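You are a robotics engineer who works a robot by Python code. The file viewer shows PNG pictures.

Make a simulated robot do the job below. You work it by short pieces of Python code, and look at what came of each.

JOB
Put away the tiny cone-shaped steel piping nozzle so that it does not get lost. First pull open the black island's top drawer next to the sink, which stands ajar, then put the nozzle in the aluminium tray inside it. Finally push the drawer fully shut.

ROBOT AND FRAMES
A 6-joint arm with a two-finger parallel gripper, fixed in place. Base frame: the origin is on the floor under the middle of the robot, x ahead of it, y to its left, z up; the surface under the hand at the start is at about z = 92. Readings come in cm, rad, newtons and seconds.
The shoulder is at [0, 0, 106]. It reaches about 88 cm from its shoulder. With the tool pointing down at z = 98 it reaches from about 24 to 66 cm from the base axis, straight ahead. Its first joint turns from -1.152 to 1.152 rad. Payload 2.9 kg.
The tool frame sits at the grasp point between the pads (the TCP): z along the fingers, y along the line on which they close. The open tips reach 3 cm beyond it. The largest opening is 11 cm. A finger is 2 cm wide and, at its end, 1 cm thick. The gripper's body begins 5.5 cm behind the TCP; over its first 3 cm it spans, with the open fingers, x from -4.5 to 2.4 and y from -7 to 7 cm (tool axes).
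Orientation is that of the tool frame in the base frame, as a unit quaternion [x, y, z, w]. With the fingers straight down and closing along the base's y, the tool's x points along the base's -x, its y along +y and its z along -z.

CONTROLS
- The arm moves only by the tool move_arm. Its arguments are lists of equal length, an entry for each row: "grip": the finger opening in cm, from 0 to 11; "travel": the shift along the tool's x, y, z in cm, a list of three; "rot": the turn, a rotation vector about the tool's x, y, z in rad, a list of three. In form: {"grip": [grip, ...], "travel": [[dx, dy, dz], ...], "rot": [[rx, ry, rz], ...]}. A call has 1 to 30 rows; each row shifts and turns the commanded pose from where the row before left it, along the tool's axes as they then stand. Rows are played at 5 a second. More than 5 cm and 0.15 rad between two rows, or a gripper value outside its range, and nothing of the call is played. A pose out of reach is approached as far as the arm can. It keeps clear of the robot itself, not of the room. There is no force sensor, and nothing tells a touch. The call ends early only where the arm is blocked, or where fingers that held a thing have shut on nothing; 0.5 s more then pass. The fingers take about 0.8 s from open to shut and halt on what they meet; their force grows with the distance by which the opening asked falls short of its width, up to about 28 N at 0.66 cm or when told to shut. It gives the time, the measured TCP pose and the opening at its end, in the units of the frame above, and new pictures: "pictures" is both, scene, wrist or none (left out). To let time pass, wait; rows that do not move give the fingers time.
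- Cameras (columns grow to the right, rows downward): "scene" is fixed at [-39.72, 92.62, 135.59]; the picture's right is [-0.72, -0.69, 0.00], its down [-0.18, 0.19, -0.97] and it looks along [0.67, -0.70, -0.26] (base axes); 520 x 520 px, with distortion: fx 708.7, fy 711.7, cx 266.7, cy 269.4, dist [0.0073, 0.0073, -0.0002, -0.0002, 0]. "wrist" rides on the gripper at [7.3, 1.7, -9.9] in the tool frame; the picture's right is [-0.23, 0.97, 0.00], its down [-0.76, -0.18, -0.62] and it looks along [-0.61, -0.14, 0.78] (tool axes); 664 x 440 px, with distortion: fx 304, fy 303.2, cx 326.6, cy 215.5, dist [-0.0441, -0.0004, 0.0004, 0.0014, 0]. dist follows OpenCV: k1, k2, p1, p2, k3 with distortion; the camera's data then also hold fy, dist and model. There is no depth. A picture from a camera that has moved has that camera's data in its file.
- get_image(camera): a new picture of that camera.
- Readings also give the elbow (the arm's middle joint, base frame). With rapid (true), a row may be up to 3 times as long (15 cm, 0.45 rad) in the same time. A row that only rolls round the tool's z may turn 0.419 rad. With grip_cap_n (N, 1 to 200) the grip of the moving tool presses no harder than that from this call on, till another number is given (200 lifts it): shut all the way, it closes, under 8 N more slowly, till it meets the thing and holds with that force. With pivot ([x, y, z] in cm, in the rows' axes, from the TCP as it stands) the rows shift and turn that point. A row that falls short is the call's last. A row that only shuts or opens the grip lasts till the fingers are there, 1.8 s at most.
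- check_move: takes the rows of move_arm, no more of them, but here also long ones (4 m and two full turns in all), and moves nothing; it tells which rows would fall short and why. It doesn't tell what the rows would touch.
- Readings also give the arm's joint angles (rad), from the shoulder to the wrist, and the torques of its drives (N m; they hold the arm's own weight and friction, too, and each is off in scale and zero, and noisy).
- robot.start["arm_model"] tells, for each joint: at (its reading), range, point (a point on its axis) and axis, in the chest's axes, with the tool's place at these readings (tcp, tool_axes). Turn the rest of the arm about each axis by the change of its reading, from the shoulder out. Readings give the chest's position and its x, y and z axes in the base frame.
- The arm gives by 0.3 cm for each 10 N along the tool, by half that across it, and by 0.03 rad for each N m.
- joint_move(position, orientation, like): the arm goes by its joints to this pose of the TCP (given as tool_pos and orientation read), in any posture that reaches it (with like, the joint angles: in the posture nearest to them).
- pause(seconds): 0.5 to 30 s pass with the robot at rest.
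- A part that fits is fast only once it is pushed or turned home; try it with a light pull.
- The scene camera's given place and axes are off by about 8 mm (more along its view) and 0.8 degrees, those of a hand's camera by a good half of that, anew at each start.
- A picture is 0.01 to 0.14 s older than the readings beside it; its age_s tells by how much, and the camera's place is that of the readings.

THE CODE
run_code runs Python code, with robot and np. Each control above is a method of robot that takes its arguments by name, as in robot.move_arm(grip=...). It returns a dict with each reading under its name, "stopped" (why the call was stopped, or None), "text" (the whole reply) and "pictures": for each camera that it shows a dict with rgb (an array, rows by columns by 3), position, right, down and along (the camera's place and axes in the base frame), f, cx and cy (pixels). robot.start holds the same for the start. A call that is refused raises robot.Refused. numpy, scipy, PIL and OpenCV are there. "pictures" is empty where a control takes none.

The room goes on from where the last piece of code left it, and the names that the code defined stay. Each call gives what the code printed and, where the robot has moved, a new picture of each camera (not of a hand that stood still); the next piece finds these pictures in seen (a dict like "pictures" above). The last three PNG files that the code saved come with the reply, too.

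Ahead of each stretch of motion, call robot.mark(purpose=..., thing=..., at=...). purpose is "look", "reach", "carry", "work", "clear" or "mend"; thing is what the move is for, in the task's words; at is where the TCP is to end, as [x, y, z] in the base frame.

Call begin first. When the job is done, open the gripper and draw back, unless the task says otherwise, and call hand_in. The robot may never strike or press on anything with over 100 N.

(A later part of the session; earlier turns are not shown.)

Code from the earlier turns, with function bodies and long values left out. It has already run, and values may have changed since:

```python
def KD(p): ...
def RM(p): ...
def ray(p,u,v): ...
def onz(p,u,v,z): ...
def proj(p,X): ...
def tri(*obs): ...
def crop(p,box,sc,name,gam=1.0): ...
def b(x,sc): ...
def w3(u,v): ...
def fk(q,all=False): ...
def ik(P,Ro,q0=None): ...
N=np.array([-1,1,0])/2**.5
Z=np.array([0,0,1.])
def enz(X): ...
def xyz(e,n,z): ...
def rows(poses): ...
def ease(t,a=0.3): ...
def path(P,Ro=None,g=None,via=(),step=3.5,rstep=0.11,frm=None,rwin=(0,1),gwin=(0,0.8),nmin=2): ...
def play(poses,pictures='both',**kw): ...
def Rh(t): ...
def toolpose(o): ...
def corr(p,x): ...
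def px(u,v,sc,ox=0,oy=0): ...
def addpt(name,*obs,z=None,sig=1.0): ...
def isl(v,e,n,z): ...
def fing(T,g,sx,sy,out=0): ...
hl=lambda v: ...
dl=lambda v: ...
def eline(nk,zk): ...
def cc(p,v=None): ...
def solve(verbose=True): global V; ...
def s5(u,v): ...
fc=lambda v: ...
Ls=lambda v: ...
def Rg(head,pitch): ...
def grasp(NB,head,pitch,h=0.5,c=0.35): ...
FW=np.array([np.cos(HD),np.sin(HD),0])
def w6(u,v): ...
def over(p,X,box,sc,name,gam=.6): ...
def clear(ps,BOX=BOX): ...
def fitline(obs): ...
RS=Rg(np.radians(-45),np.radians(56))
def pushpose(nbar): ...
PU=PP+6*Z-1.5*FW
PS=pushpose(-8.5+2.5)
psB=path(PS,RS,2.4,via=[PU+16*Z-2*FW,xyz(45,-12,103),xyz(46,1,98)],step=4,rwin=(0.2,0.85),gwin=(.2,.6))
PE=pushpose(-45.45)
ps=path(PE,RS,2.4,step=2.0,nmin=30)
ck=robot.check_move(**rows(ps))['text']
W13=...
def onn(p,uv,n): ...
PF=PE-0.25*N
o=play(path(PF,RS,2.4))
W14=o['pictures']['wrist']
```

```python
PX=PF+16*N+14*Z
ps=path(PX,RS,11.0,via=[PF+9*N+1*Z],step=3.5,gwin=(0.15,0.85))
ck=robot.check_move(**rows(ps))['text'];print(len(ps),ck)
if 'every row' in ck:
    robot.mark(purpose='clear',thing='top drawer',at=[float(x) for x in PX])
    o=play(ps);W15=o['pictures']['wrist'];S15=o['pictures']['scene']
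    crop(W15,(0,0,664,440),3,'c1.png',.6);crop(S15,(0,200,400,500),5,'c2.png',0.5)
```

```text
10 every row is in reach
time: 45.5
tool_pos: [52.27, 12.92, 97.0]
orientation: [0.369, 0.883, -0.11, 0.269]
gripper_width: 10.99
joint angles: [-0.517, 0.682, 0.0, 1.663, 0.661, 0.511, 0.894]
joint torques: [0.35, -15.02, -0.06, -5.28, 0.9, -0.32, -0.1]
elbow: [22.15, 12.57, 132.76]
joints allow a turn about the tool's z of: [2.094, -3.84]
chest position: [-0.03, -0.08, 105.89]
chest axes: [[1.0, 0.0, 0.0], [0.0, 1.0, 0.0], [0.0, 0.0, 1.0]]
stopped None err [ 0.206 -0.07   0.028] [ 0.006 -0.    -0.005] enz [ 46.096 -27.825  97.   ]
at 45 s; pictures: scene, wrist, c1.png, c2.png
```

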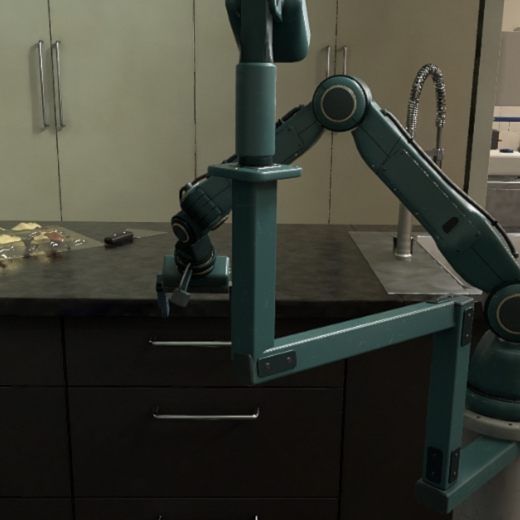

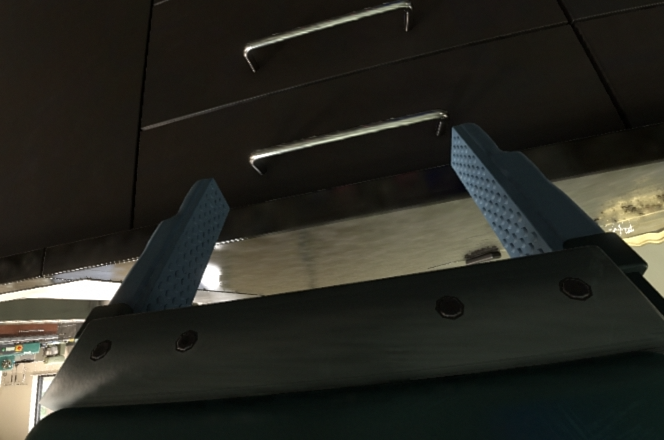

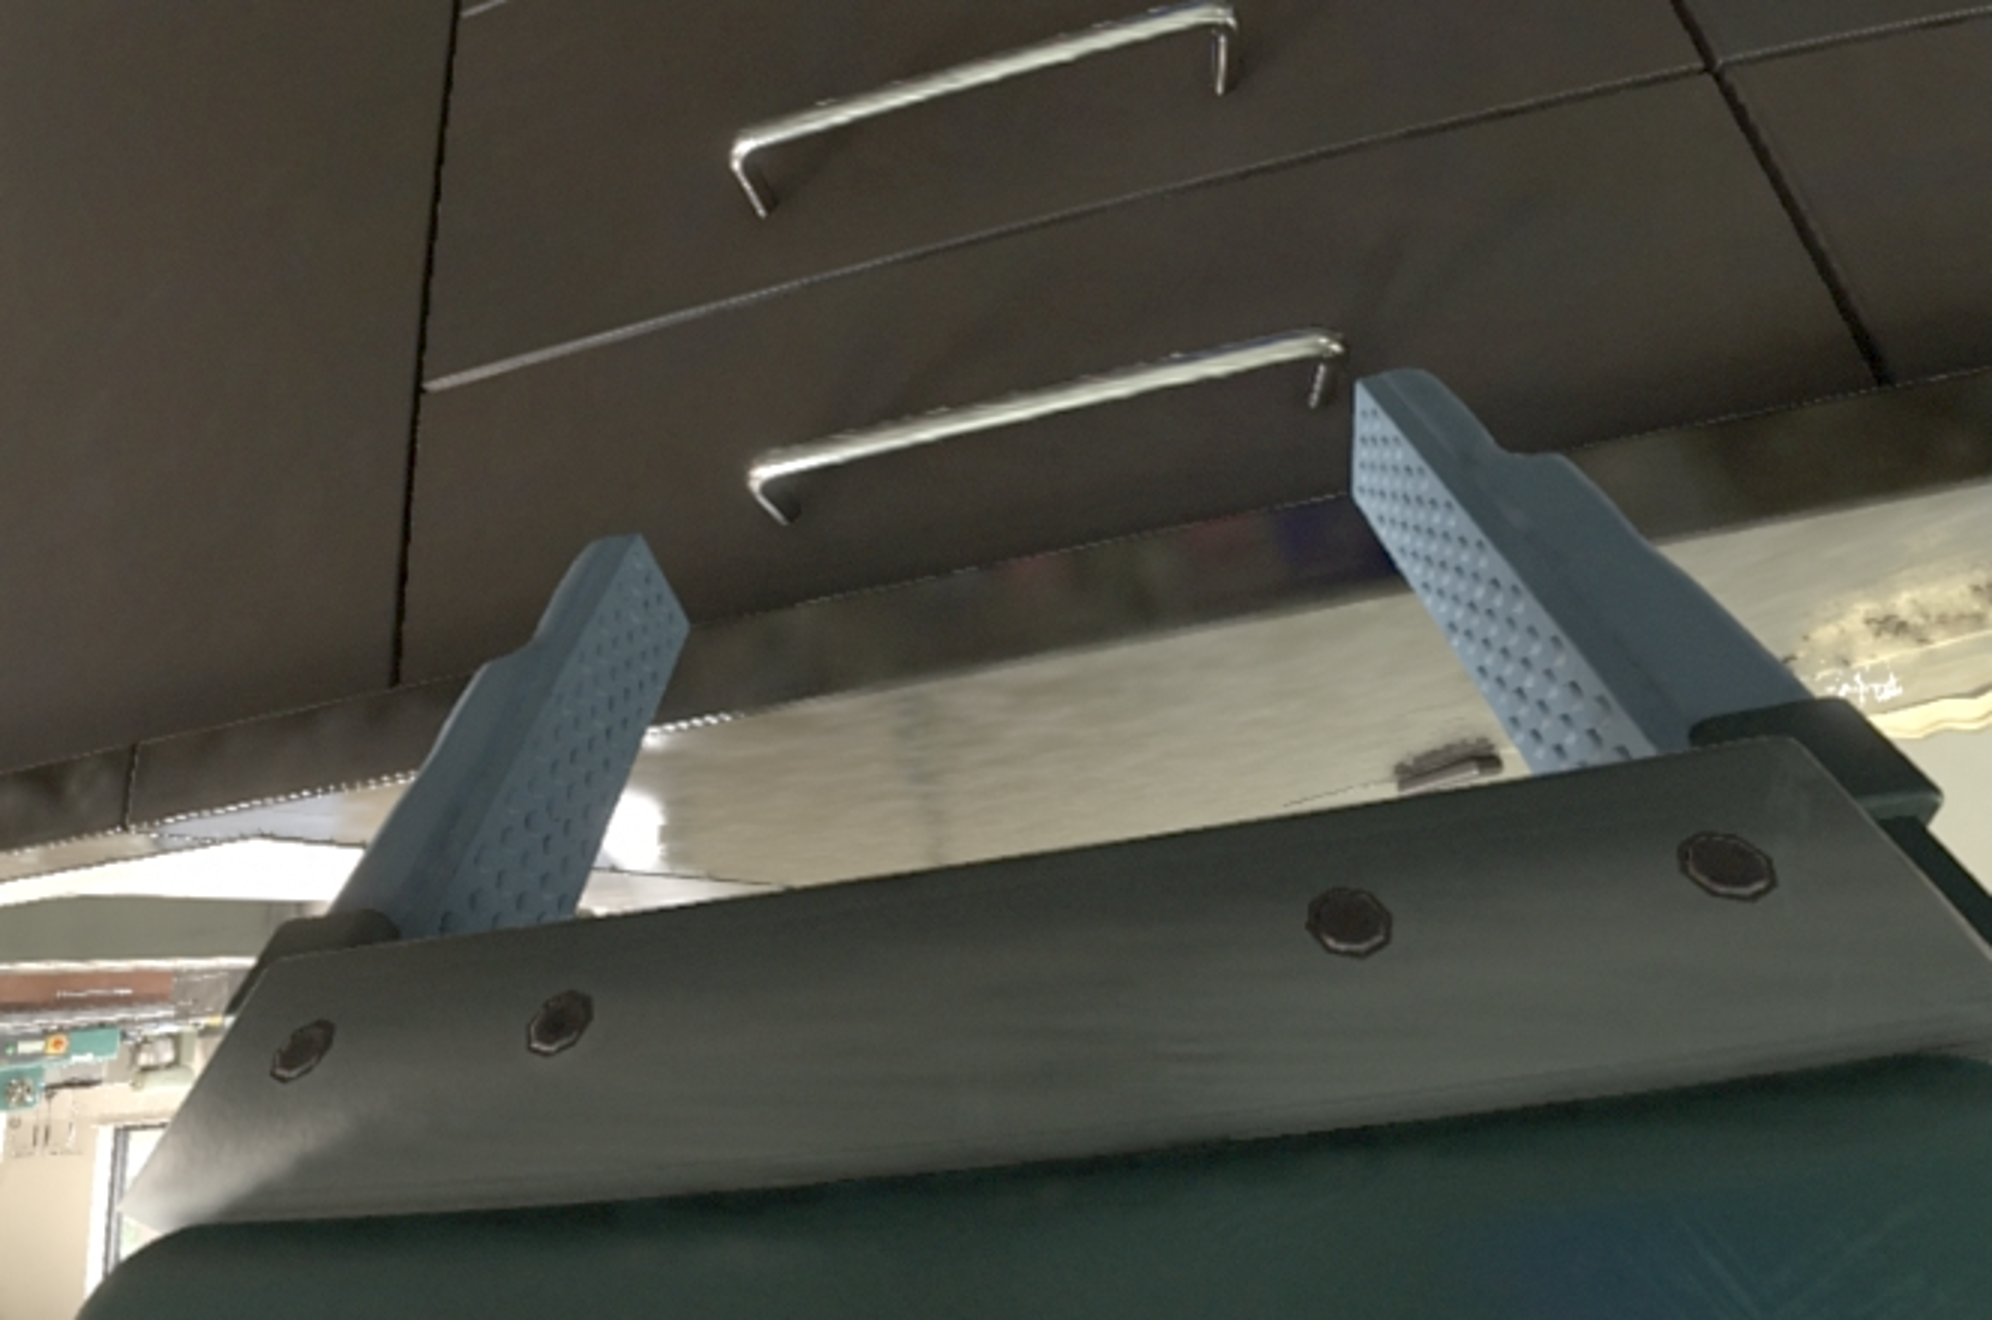

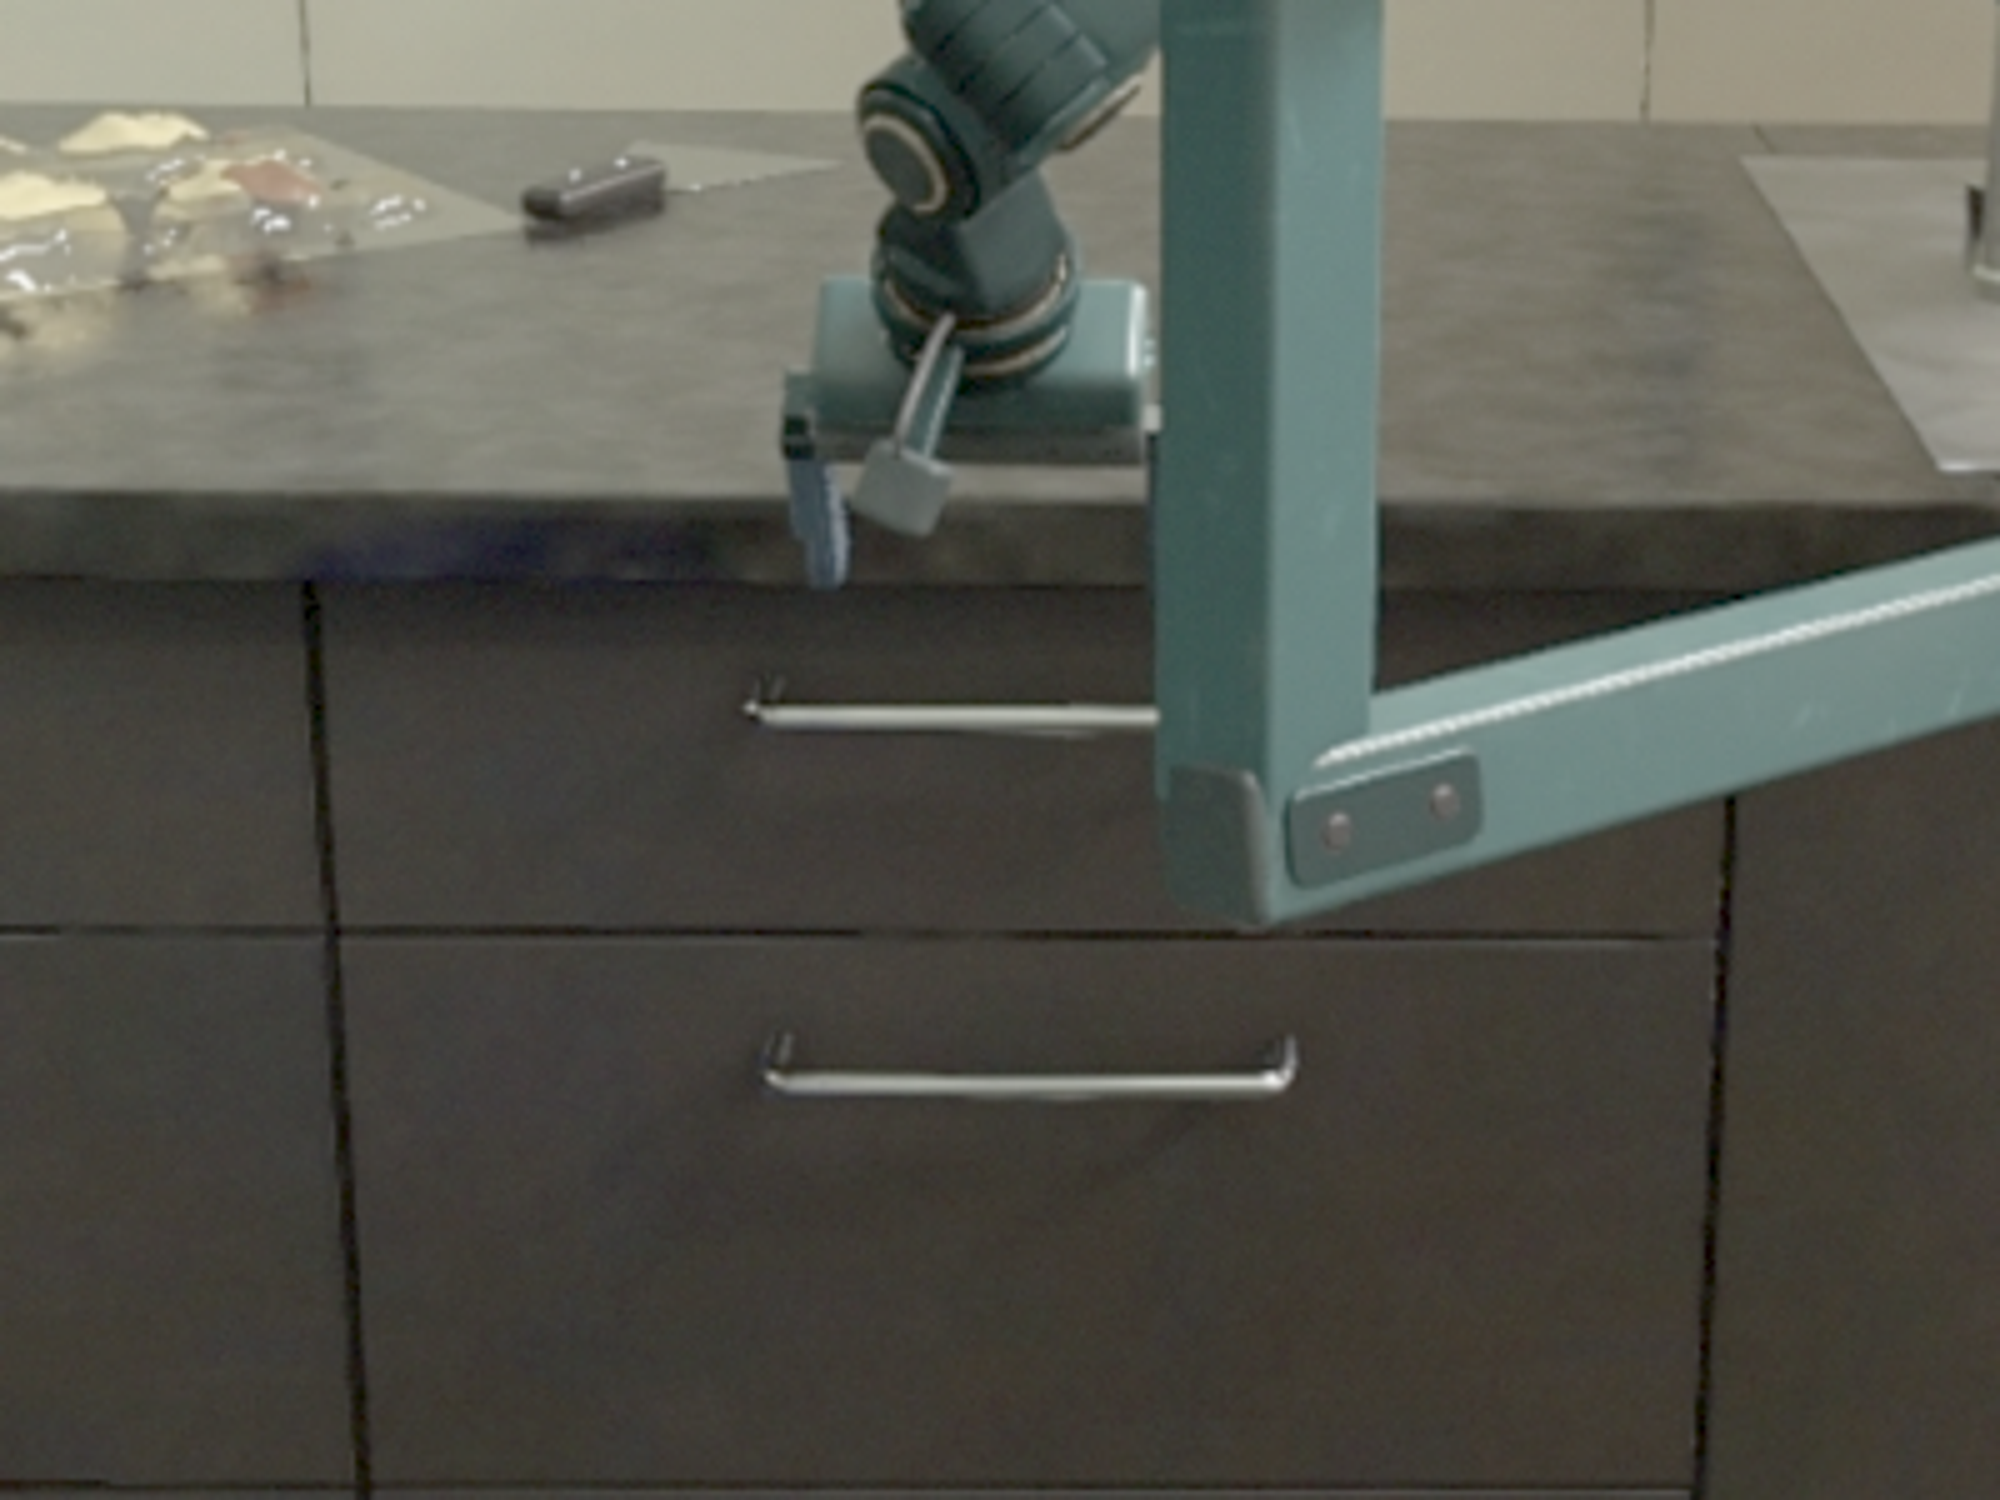

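Request:
hand_in()

```text
Handed in.
```

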